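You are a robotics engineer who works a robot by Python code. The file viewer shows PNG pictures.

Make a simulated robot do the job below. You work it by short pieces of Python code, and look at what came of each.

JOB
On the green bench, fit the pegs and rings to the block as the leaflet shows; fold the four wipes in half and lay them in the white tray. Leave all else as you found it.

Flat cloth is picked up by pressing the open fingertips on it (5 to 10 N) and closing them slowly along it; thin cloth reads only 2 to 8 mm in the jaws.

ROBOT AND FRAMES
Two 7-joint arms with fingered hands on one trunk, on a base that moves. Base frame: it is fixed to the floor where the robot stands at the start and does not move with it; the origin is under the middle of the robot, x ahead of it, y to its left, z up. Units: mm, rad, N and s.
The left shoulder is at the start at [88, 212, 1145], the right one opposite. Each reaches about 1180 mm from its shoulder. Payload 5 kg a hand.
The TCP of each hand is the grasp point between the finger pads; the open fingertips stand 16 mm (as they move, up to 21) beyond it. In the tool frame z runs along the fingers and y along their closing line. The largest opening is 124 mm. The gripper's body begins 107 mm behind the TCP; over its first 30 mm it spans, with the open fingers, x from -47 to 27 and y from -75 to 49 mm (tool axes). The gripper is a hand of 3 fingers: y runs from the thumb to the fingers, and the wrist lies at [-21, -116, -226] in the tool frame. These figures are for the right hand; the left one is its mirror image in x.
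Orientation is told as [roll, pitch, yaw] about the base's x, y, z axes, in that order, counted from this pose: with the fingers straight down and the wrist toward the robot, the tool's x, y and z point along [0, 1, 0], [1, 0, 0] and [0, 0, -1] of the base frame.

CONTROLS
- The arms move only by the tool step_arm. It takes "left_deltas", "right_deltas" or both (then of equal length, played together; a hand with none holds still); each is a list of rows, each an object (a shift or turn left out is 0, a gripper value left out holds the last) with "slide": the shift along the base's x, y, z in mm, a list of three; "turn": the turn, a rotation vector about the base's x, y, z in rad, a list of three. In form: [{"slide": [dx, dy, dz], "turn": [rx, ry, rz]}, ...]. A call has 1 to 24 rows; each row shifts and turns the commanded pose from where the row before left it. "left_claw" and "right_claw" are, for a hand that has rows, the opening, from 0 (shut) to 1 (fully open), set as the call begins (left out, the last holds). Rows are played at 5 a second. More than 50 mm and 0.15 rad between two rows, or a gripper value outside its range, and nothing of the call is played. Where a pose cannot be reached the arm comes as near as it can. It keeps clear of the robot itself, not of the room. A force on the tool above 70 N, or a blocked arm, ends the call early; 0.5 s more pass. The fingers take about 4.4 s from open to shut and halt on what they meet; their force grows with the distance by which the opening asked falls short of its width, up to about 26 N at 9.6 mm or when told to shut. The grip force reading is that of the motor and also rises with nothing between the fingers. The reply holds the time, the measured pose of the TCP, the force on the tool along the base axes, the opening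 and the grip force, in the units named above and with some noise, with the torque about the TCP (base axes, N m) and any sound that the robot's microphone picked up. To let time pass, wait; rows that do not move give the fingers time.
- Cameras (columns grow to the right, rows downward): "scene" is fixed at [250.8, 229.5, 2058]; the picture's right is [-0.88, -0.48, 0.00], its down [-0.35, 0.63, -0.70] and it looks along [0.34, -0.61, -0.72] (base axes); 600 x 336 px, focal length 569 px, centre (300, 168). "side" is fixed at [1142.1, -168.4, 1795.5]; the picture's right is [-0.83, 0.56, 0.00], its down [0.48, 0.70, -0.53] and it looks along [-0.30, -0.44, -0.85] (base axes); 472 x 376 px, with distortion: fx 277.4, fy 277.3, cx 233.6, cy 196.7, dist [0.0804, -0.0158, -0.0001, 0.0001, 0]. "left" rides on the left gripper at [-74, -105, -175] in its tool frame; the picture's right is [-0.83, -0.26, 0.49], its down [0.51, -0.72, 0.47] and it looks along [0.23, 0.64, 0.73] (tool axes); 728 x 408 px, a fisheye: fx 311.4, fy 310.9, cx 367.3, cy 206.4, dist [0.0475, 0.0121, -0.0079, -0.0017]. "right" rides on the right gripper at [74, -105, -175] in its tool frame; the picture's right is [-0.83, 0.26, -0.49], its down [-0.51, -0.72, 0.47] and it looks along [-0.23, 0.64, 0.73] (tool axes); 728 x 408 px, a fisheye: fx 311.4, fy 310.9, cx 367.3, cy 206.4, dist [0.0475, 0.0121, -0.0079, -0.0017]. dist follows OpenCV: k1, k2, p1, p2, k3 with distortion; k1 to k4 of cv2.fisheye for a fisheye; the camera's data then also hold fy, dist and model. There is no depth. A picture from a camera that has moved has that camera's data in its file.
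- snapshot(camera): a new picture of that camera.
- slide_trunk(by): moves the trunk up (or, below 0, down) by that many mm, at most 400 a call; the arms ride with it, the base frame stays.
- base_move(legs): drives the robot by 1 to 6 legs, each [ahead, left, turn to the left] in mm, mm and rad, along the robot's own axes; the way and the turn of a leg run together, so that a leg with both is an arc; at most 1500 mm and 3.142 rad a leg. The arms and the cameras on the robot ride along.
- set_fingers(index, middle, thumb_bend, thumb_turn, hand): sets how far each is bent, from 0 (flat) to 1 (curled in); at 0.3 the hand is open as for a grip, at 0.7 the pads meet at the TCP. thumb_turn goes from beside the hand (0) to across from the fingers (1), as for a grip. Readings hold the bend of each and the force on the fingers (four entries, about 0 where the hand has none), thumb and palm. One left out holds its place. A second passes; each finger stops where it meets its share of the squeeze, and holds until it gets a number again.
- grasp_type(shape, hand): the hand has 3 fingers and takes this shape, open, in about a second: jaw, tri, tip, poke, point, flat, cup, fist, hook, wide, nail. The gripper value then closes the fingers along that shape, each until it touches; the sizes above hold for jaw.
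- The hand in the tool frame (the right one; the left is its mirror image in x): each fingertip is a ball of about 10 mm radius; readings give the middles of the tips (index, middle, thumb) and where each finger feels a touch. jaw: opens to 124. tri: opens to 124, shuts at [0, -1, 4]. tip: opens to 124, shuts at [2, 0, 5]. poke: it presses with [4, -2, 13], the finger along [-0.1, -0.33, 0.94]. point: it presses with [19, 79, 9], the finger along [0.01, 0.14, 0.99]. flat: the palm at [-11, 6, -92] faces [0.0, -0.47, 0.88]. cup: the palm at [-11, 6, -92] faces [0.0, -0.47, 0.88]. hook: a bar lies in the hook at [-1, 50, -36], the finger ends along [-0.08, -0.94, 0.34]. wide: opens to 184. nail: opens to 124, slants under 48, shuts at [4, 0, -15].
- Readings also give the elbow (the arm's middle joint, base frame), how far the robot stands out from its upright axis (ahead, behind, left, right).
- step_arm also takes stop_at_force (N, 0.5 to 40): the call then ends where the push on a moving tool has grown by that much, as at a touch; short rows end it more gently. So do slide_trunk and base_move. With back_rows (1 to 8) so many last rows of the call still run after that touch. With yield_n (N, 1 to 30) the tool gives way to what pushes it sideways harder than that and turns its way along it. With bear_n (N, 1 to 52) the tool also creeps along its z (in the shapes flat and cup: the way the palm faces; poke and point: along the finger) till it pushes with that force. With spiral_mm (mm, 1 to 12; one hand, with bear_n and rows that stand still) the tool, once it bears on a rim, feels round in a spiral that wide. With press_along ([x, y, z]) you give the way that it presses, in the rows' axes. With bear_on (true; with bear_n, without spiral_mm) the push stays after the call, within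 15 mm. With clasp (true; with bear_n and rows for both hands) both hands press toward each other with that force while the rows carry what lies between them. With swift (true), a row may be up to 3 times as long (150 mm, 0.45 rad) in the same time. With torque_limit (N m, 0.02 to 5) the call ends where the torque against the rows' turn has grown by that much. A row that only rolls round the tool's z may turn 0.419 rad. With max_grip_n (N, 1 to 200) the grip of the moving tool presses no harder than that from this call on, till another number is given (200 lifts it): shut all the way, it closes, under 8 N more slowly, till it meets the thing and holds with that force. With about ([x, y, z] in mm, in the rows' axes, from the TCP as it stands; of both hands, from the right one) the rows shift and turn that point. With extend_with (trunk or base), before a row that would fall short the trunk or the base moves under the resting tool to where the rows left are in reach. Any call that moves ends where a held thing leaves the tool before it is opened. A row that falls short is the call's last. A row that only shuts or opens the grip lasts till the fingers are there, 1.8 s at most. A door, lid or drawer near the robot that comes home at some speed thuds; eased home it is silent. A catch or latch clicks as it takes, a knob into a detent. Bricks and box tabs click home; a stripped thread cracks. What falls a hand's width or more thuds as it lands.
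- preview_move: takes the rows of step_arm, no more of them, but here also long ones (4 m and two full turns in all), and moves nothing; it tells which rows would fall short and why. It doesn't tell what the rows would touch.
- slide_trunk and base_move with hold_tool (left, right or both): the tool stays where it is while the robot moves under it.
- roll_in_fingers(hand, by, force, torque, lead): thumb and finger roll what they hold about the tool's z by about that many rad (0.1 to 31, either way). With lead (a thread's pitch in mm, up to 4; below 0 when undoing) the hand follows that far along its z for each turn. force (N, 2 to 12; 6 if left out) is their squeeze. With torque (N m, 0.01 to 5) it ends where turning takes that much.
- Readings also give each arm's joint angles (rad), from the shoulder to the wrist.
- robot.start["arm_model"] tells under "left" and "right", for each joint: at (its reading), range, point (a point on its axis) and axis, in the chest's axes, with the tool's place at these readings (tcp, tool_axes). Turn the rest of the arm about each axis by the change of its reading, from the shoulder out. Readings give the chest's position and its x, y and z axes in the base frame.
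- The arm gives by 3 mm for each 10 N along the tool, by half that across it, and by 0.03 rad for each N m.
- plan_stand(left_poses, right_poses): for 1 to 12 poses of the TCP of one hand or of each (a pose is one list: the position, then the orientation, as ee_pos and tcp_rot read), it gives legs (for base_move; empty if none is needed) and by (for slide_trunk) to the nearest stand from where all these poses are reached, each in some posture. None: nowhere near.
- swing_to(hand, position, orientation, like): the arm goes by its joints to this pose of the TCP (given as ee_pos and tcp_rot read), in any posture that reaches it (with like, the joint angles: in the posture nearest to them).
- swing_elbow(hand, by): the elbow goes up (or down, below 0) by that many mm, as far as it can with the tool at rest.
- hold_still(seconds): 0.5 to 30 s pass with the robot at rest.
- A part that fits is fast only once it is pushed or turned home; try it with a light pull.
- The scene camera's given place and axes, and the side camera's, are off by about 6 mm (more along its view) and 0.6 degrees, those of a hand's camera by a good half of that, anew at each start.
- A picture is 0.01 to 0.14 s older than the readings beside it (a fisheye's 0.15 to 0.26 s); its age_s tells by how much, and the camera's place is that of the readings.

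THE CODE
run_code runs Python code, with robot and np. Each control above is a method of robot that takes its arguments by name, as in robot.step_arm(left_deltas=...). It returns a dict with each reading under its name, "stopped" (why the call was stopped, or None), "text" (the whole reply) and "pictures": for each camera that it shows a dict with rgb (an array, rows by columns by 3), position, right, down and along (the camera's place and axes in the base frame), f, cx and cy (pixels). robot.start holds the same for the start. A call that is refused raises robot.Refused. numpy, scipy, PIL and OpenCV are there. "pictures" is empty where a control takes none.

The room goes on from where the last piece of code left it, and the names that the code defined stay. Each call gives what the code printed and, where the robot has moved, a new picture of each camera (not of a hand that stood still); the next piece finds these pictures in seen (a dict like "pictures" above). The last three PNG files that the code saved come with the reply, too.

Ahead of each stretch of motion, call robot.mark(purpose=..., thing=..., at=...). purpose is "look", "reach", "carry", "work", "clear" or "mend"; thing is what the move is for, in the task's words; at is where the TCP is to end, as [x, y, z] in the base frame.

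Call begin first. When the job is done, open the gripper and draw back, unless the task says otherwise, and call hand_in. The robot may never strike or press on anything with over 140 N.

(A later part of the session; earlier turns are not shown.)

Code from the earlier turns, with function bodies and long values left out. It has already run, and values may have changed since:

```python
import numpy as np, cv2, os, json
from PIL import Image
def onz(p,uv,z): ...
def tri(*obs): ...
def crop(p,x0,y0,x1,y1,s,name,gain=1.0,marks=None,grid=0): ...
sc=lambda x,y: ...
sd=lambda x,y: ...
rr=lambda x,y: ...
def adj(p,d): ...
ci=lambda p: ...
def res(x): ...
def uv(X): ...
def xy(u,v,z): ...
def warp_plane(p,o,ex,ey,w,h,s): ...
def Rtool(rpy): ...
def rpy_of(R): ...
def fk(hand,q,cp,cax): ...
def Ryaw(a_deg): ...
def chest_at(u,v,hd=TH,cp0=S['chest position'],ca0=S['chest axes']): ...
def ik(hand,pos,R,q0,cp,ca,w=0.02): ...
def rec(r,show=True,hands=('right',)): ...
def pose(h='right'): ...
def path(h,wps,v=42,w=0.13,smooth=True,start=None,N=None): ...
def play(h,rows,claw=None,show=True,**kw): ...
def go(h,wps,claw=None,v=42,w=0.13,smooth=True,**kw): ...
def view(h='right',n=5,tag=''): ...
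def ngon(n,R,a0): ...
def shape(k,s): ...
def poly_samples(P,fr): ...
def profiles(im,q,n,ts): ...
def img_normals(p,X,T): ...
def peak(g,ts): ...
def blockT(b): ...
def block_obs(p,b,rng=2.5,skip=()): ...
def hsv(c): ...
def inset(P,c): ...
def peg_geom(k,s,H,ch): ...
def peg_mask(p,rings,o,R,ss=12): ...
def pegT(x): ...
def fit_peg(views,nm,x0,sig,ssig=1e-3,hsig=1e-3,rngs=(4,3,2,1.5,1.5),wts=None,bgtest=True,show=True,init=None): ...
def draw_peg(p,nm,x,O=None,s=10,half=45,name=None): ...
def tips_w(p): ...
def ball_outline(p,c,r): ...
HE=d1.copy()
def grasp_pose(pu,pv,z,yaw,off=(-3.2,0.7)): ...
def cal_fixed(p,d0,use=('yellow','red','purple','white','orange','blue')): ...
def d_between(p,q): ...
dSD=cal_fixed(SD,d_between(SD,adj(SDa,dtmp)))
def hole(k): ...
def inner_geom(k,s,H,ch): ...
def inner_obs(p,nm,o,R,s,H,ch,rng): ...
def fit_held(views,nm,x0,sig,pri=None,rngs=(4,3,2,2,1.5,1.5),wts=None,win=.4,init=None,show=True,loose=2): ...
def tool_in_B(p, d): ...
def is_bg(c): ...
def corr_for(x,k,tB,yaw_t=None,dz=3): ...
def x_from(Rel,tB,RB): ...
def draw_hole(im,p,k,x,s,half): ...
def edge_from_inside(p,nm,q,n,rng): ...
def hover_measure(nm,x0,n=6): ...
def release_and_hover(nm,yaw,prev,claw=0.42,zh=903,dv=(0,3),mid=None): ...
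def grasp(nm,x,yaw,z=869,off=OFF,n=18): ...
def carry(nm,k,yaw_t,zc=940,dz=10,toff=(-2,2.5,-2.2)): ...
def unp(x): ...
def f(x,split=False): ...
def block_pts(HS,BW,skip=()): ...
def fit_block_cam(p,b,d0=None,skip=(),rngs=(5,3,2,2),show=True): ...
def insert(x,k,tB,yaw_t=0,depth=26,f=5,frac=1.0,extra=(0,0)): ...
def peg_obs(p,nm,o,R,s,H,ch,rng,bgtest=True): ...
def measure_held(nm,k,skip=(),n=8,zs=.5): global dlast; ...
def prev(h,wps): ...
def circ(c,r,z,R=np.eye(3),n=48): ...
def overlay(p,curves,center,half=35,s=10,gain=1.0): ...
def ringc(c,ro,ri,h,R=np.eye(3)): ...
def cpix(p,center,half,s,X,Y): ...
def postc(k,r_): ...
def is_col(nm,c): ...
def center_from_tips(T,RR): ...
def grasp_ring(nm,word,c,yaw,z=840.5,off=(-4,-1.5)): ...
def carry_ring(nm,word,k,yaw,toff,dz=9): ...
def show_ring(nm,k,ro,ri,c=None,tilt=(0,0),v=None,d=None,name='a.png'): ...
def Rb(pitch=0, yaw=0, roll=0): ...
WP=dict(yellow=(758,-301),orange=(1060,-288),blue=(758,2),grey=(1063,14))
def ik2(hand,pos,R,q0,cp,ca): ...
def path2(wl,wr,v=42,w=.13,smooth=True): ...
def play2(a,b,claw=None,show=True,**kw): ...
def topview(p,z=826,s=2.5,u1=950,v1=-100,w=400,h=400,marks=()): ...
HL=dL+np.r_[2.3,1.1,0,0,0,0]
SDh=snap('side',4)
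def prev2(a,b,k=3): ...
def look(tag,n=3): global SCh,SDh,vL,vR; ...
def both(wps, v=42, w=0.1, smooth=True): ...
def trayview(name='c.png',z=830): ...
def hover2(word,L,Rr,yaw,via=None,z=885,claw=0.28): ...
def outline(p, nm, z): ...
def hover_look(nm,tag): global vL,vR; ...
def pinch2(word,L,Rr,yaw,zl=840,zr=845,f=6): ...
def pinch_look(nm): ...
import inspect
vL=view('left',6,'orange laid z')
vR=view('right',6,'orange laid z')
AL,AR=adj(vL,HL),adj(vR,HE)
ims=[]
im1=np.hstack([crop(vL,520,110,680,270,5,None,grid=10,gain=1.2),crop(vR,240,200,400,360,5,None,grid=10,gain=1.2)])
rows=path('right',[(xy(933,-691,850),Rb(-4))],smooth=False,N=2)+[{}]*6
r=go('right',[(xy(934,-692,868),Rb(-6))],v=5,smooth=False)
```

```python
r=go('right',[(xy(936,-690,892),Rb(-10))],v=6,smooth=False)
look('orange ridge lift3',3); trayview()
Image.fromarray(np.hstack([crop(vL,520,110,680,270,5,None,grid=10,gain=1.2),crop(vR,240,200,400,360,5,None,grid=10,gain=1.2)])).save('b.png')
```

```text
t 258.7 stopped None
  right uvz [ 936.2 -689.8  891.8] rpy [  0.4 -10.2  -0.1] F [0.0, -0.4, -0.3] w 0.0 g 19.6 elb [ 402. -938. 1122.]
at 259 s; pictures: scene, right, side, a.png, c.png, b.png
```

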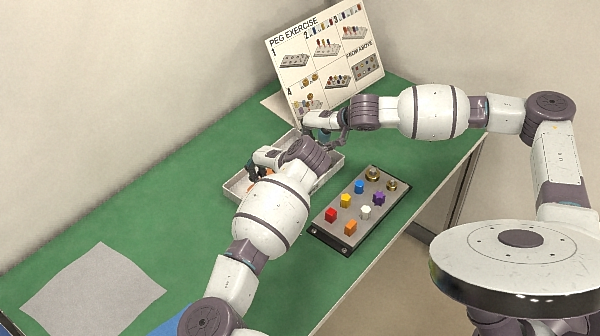

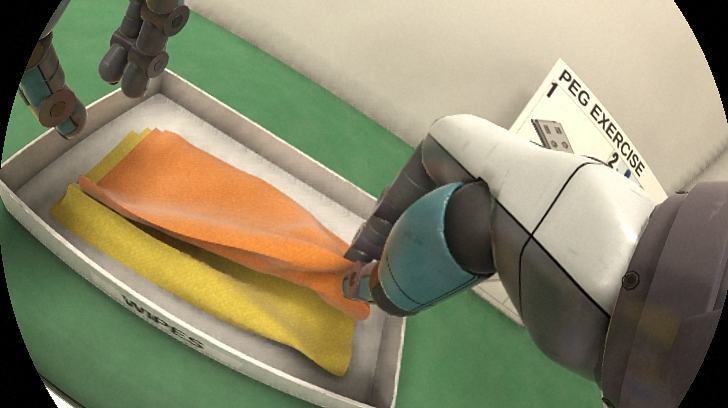

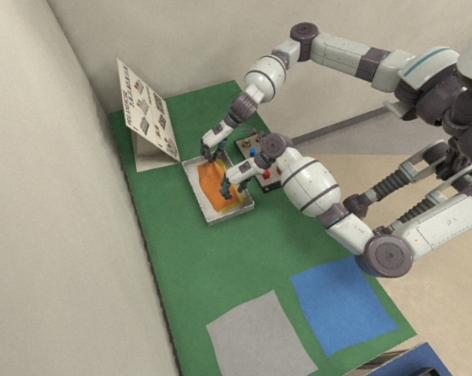

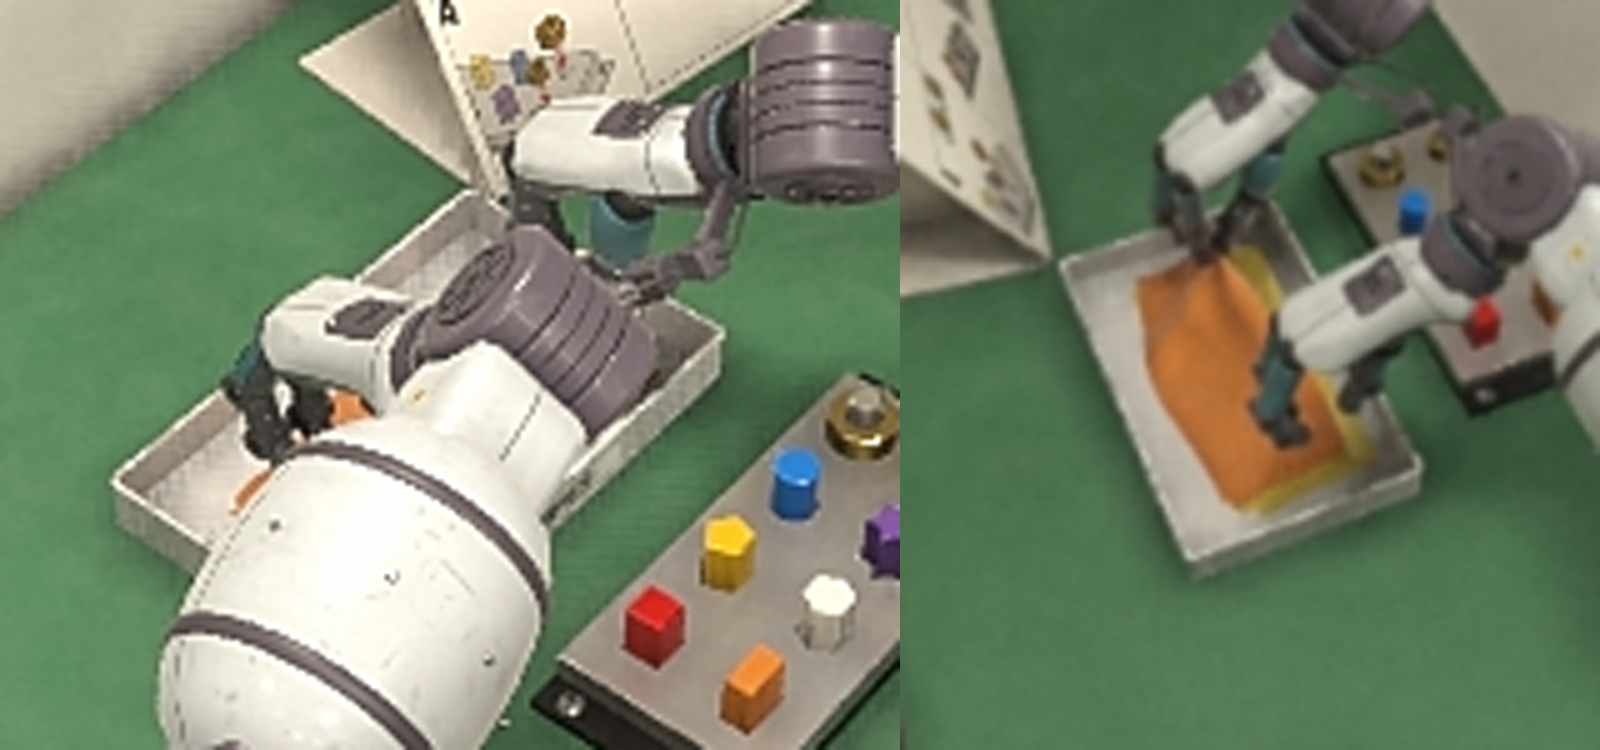

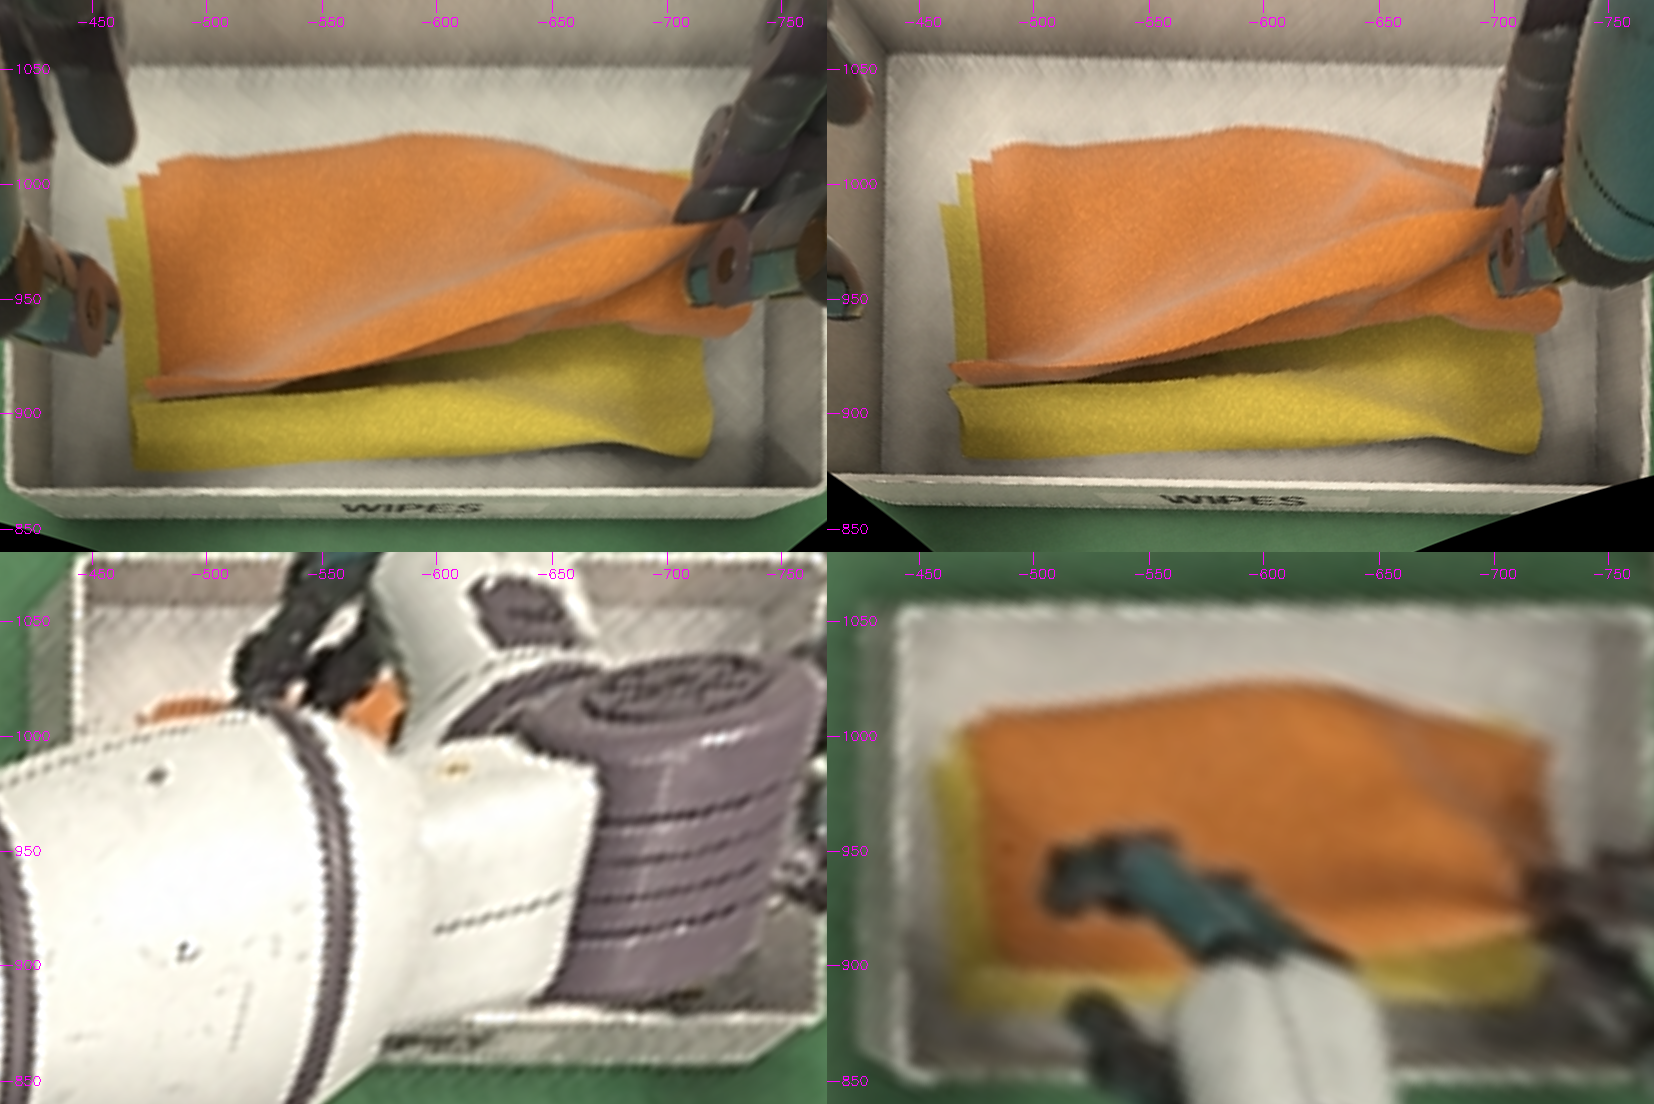

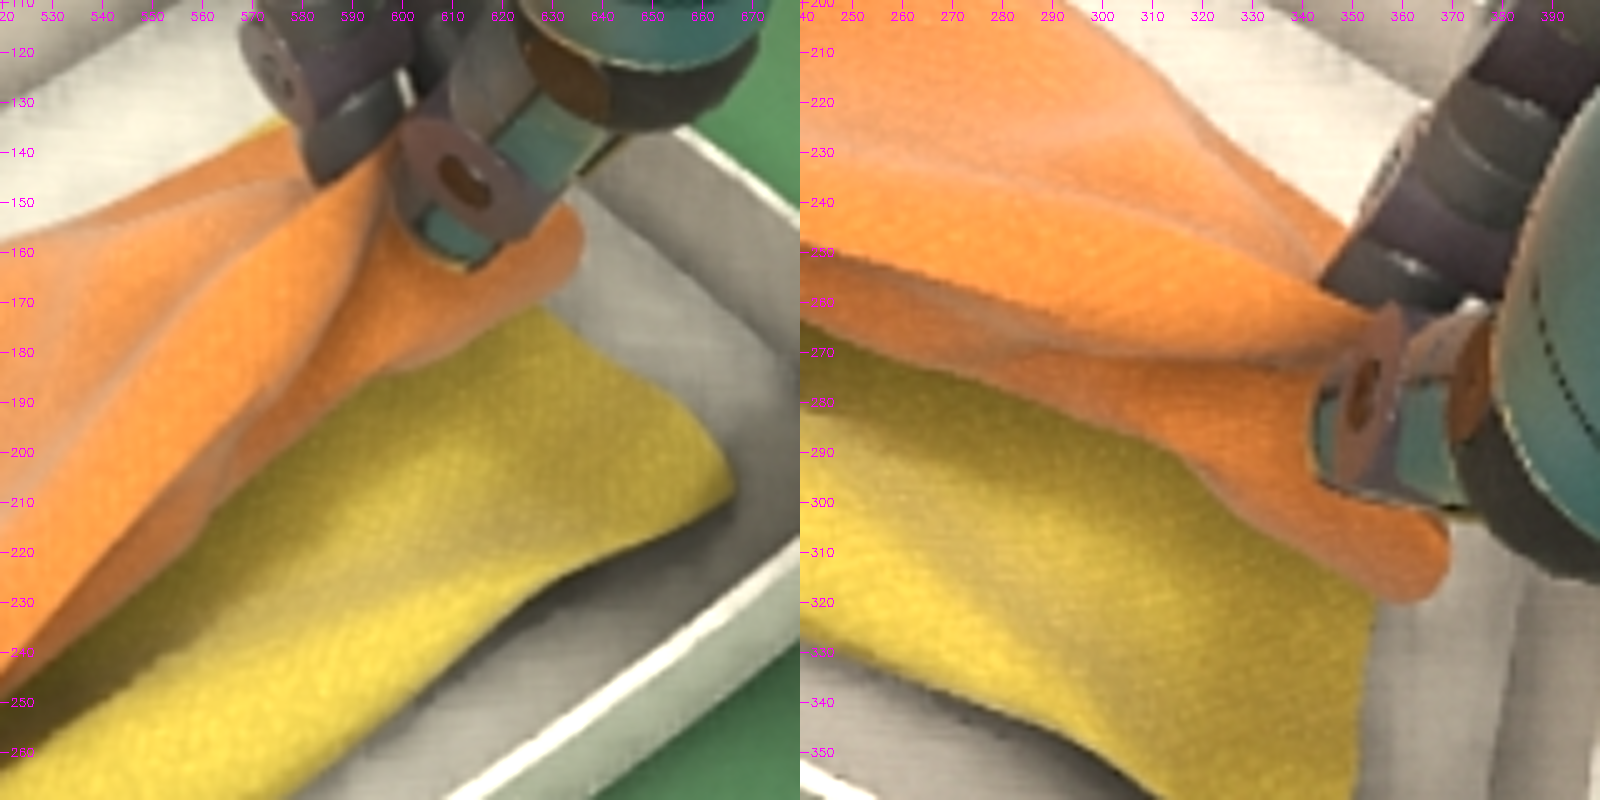

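```python
r=go('right',[(xy(924,-692,880),Rb(-12)),(xy(914,-694,866),Rb(-13)),(xy(909,-695,862),Rb(-13))],v=7,smooth=False,show=False)
r=play('right',[{}]*4,claw=0.17)
look('orange ridge released',3); trayview()
Image.fromarray(np.hstack([crop(vL,520,110,680,270,5,None,grid=10,gain=1.2),crop(vR,240,200,400,360,5,None,grid=10,gain=1.2)])).save('b.png')
```

```text
t 262.0 stopped None
  right uvz [ 909.3 -695.2  862.3] rpy [ -0.2 -12.5  -0.1] F [-0.1, -0.1, 0.2] w 22.8 g 0.1 elb [ 375. -948. 1113.]
at 262 s; pictures: scene, right, side, a.png, c.png, b.png
```

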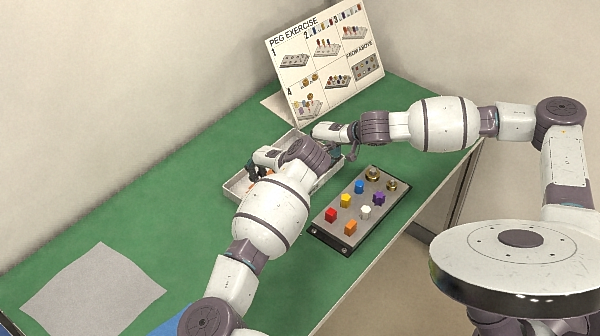

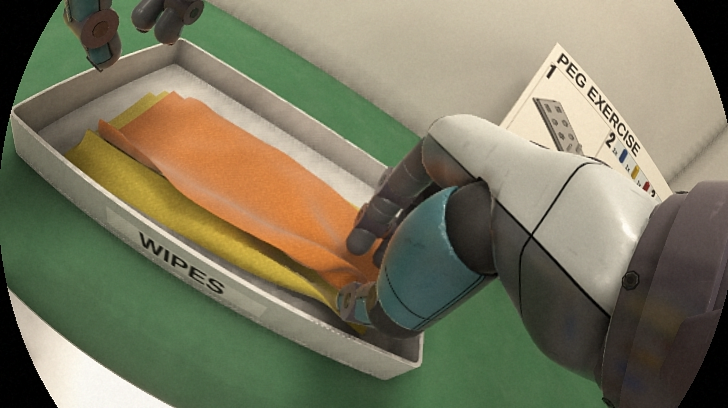

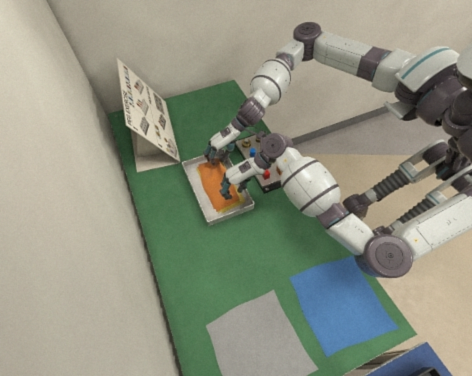

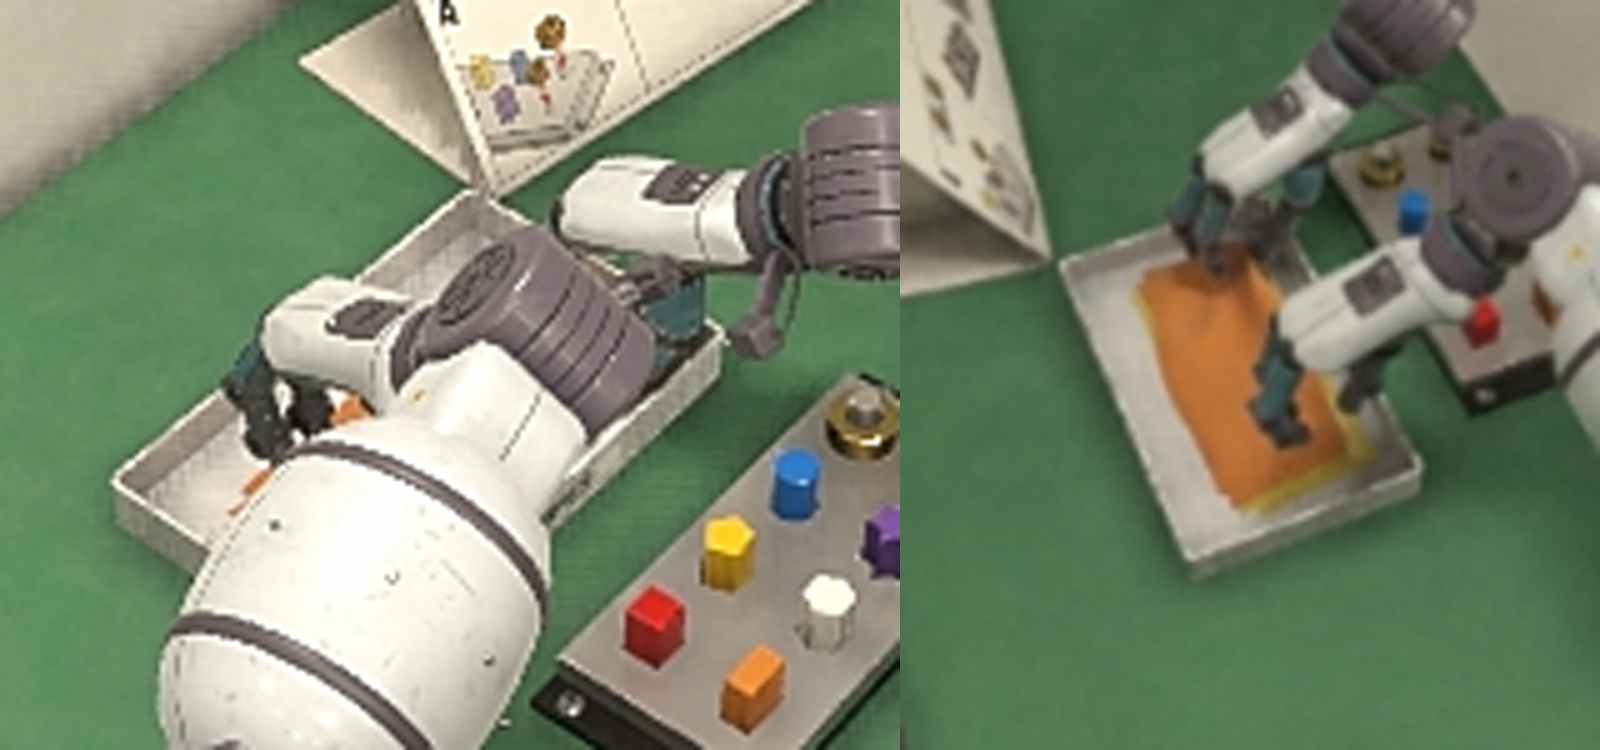

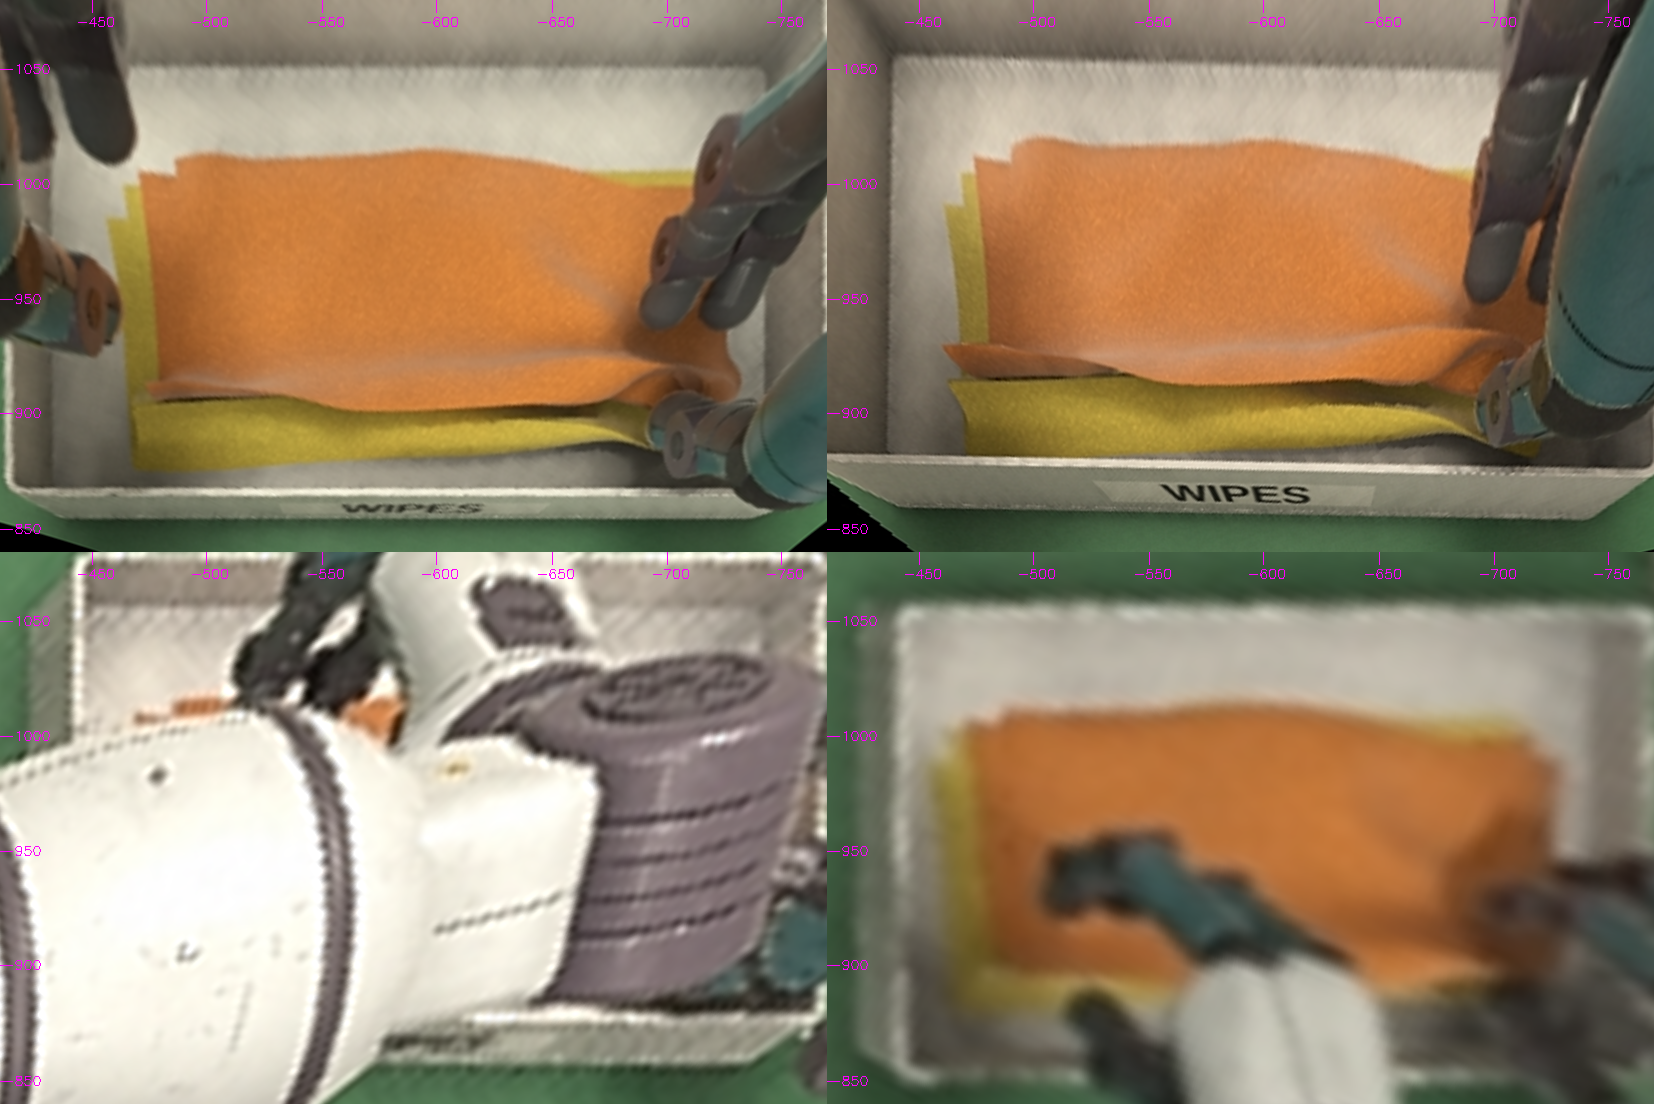

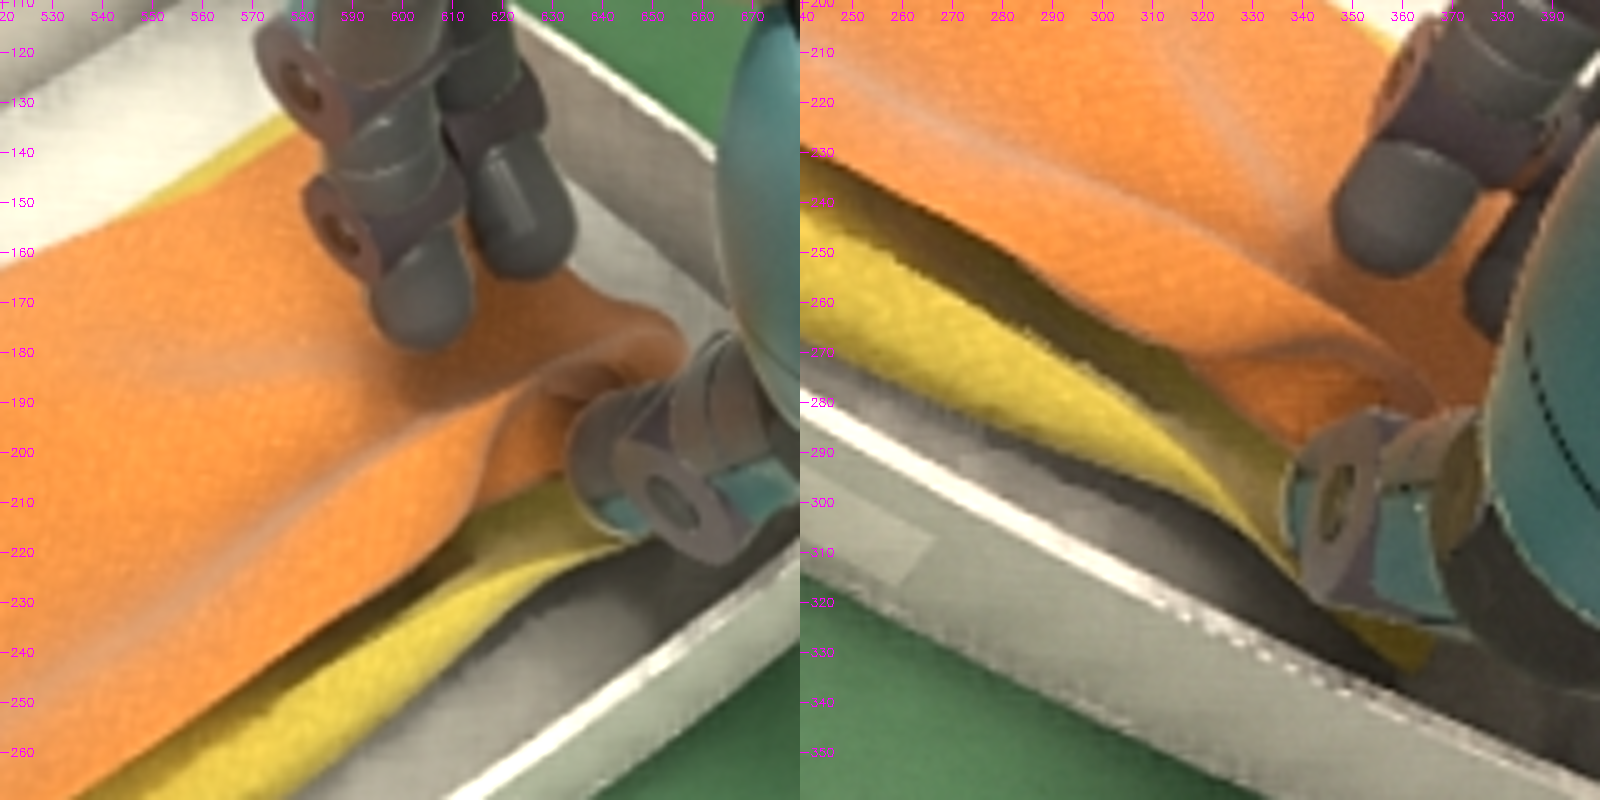

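```python
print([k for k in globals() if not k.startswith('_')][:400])
p0=robot.start['pictures']
Image.fromarray(np.vstack([np.hstack([p0['left']['rgb'],p0['right']['rgb']]),np.hstack([cv2.resize(p0['scene']['rgb'],(728,408)),cv2.resize(p0['side']['rgb'],(728,408))])])).save('a.png')
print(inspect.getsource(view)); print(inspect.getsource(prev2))
```

```text
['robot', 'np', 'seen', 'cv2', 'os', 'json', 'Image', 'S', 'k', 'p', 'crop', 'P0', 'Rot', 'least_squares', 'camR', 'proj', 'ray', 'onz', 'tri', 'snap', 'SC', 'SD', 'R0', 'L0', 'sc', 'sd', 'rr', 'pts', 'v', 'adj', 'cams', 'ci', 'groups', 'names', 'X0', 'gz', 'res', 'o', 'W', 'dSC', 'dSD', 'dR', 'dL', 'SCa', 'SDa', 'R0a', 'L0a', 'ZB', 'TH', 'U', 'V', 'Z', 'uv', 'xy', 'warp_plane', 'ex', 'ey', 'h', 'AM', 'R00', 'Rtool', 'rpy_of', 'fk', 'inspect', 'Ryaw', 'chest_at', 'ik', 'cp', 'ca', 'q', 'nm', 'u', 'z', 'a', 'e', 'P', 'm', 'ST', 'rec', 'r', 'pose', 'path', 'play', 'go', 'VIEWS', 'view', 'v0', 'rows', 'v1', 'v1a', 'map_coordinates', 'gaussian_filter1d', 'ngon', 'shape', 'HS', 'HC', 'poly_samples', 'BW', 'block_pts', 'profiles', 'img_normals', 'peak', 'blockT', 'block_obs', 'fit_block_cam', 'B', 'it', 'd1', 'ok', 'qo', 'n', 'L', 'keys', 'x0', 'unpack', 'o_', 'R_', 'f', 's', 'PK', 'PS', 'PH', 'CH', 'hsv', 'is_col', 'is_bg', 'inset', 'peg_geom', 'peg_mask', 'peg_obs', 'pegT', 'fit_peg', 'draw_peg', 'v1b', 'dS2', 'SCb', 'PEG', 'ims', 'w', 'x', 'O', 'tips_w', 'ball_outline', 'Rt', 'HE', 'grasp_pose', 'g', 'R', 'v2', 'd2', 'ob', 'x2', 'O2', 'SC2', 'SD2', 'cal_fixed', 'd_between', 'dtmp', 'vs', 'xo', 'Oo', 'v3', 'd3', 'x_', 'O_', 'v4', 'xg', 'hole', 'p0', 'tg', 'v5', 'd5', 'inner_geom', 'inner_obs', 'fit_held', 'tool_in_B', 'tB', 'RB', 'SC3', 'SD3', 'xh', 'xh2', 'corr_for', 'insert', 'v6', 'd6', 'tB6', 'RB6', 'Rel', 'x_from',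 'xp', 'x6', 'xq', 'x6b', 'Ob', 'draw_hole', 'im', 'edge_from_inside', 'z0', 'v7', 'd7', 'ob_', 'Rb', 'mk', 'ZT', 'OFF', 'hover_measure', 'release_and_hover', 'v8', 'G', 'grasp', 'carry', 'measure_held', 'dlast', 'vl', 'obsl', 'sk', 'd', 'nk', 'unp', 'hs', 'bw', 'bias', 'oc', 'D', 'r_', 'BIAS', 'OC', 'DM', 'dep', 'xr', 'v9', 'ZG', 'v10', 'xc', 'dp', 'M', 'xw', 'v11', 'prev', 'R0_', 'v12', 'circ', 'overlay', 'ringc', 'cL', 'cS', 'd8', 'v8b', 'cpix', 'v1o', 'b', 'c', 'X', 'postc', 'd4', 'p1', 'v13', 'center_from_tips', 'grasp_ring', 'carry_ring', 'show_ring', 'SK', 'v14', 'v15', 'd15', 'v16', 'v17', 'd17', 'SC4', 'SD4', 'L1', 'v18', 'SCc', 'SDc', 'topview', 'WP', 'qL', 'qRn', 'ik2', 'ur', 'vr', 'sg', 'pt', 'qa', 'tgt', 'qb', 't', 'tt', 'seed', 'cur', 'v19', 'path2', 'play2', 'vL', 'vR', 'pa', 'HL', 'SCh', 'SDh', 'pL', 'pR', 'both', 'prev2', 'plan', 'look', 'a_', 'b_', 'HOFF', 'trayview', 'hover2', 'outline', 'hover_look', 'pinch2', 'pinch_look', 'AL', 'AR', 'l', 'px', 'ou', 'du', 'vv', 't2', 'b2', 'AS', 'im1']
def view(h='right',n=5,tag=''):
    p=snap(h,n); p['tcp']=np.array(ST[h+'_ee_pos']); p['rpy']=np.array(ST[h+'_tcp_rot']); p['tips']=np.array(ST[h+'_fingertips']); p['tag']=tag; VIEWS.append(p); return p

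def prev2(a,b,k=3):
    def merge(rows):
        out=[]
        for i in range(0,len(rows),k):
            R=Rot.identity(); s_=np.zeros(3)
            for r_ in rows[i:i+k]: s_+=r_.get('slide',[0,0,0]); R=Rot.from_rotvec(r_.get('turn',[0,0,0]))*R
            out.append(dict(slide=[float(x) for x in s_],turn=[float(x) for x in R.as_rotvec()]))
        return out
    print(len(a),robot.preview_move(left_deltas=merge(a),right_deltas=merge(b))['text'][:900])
at 262 s; pictures: a.png
```

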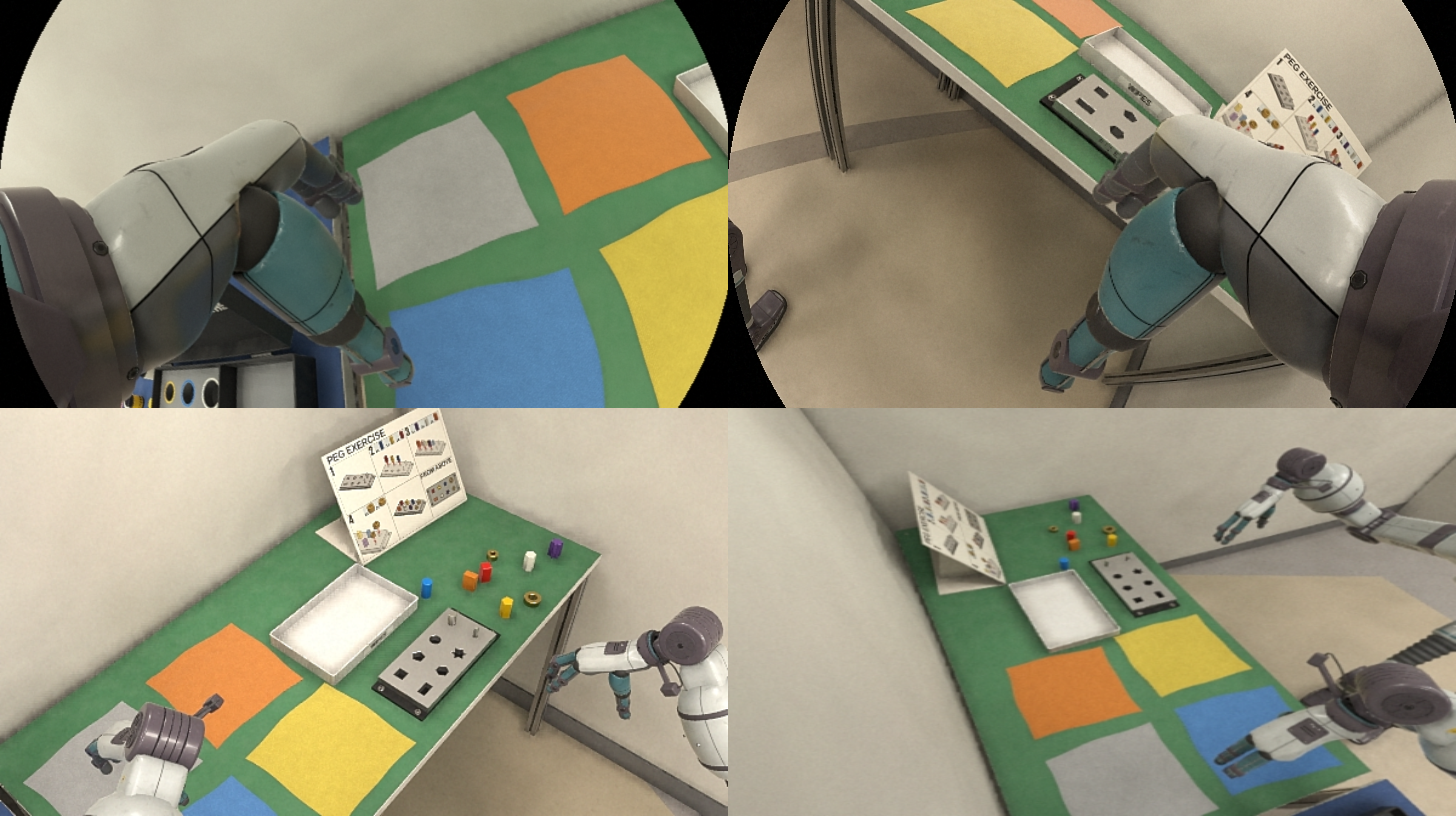

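```python
Lb,Rbl,yawb=(760.7,106.5),(746.4,-98),-4
robot.mark(purpose='clear',thing='orange wipe',at=list(xy(912,-693,912)))
a,b=path2([(xy(918,-470,916),Rb(-8))],[(xy(912,-694,890),Rb(-12),14),(xy(912,-685,916),Rb(-10),20)],smooth=False)
r=play2(a,b,show=False)
robot.mark(purpose='reach',thing='blue wipe',at=list(xy(*Rbl,842)))
wl=[(xy(800,-30,921),Rb(-2,yawb)),(xy(*Lb,902),Rb(0,yawb)),(xy(*Lb,882),Rb(0,yawb))]
wr=[(xy(788,-238,924),Rb(-2,yawb)),(xy(*Rbl,905),Rb(0,yawb)),(xy(*Rbl,885),Rb(0,yawb))]
a,b=path2(wl,wr); prev2(a,b); r=play2(a,b,claw=0.38)
print(WP)
hover_look('blue','hover blue')
```

```text
18 every row is in reach
left fingertips at the last pose, as now bent (base frame): [[787.0, -54.0, 877.0], [794.0, -31.0, 877.0], [743.0, -34.0, 878.0]]
right fingertips at the last pose, as now bent (base frame): [[735.0, -237.0, 880.0], [729.0, -259.0, 880.0], [692.0, -233.0, 882.0]]
t 267.4 stopped None
  left uvz [760.3 106.5 882.2] rpy [ 0.  -0.2 -4.4] F [-0.1, -0.3, 1.3] w 45.3 g 0.0 elb [ 283.  390. 1116.]
  right uvz [746.2 -99.2 884.7] rpy [-0.4  0.1 -4.4] F [0.1, 0.3, 0.1] w 46.5 g 0.0 elb [ 671. -551. 1101.]
{'yellow': (758, -301), 'orange': (1060, -288), 'blue': (758, 2), 'grey': (1063, 14)}
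at 267 s; pictures: scene, right, left, side, a.png
```

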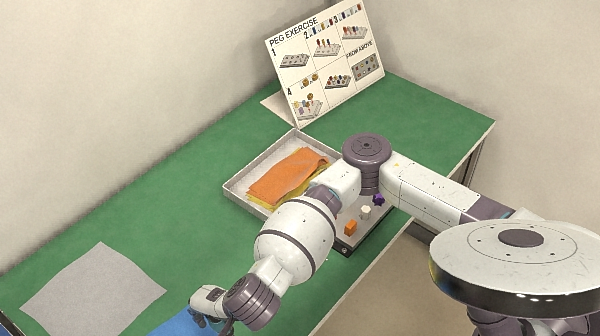

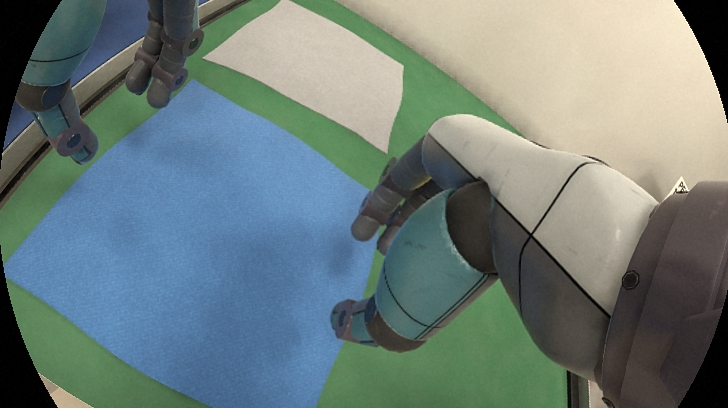

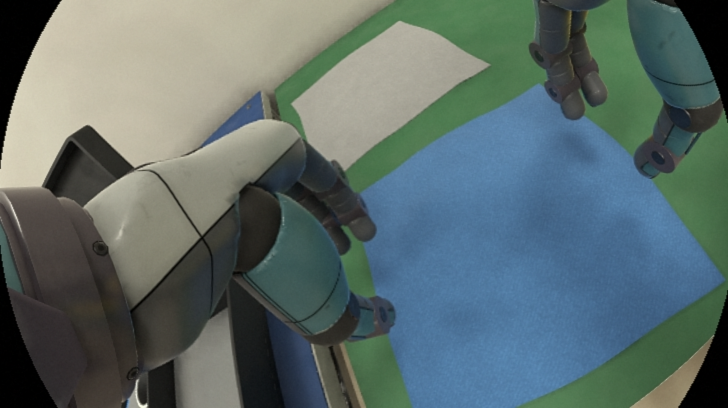

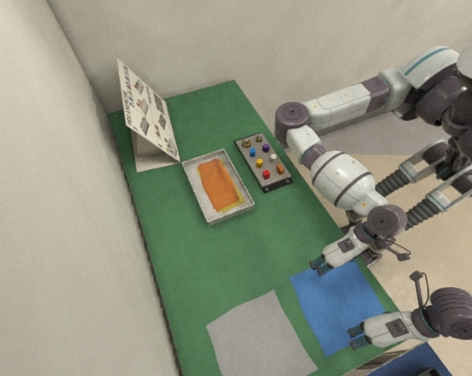

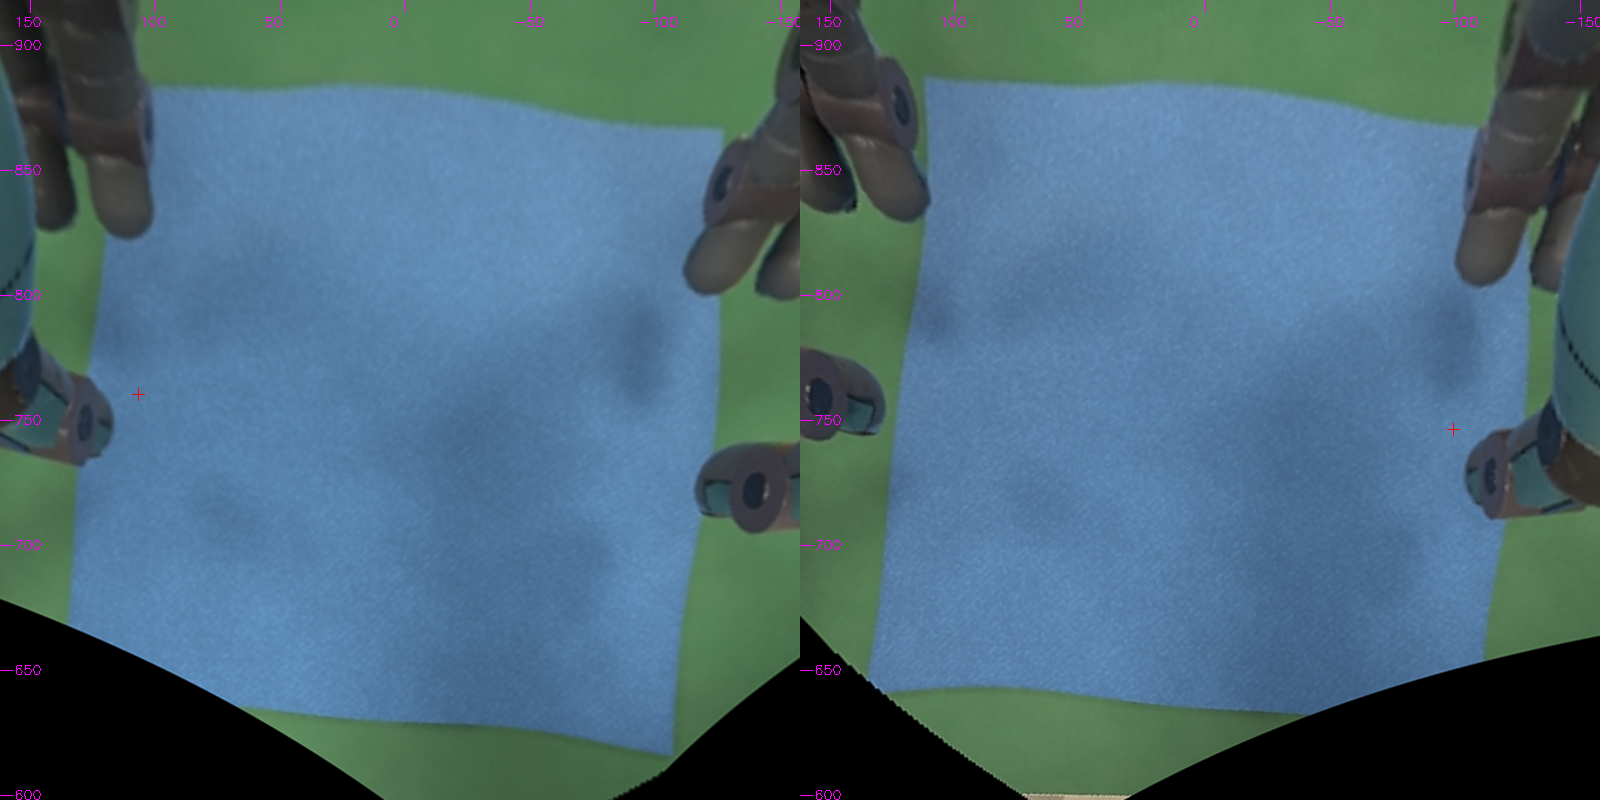

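```python
def pinch2(word,L,Rr,yaw,zl=835.5,zr=840.5,f=7,grip=22):
    robot.mark(purpose='reach',thing=word,at=list(xy(*Rr,841)))
    a,b=path2([(xy(*L,zl+18),Rb(0,yaw)),(xy(*L,zl+6),Rb(0,yaw))],[(xy(*Rr,zr+18),Rb(0,yaw)),(xy(*Rr,zr+6),Rb(0,yaw))],v=14,smooth=False)
    r=play2(a,b,show=False)
    r=play2([{}]*8,[{}]*8,bear_n=f)
    if min(r['left_contact_force'][2],r['right_contact_force'][2])<f-2: r=play2([{}]*5,[{}]*5,bear_n=f)
    if min(r['left_contact_force'][2],r['right_contact_force'][2])<f-2: return None
    robot.mark(purpose='work',thing=word,at=list(pose('right')[0]))
    r=play2([{}]*10,[{}]*10,claw=0.0,bear_n=f,max_grip_n=grip)
    for h in('left','right'): print(r[h+'_fingertips'])
    return r
r=pinch2('blue wipe',(760,107),(746.6,-105),-4)
pinch_look('blue')
```

```text
t 270.1 stopped None
  left uvz [759.7 107.  835.4] rpy [ 0.  -0.1 -3.9] F [0.1, -0.1, 6.5] w 45.6 g 0.0 elb [ 285.  390. 1106.]
  right uvz [ 746.1 -104.4  839.9] rpy [ 0.3  0.  -3.9] F [0.0, -0.4, 7.5] w 45.3 g 0.0 elb [ 668. -560. 1076.]
t 274.5 stopped None
  left uvz [759.6 106.2 837.6] rpy [-0.1  0.1 -3.9] F [-1.1, -0.7, 7.1] w 0.0 g 22.4 elb [ 286.  389. 1106.]
  right uvz [ 745.4 -103.2  841.4] rpy [ 0.6 -0.1 -3.9] F [0.1, 2.7, 7.4] w 3.6 g 21.5 elb [ 668. -560. 1076.]
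[[-7.8, 7.2, 4.6], [14.6, -2.5, 1.9], [-0.5, -8.2, 2.2]]
[[9.8, 4.9, 5.4], [-14.7, 9.0, 2.3], [1.0, -6.3, 1.6]]
at 275 s; pictures: scene, right, left, side, a.png, b.png
```

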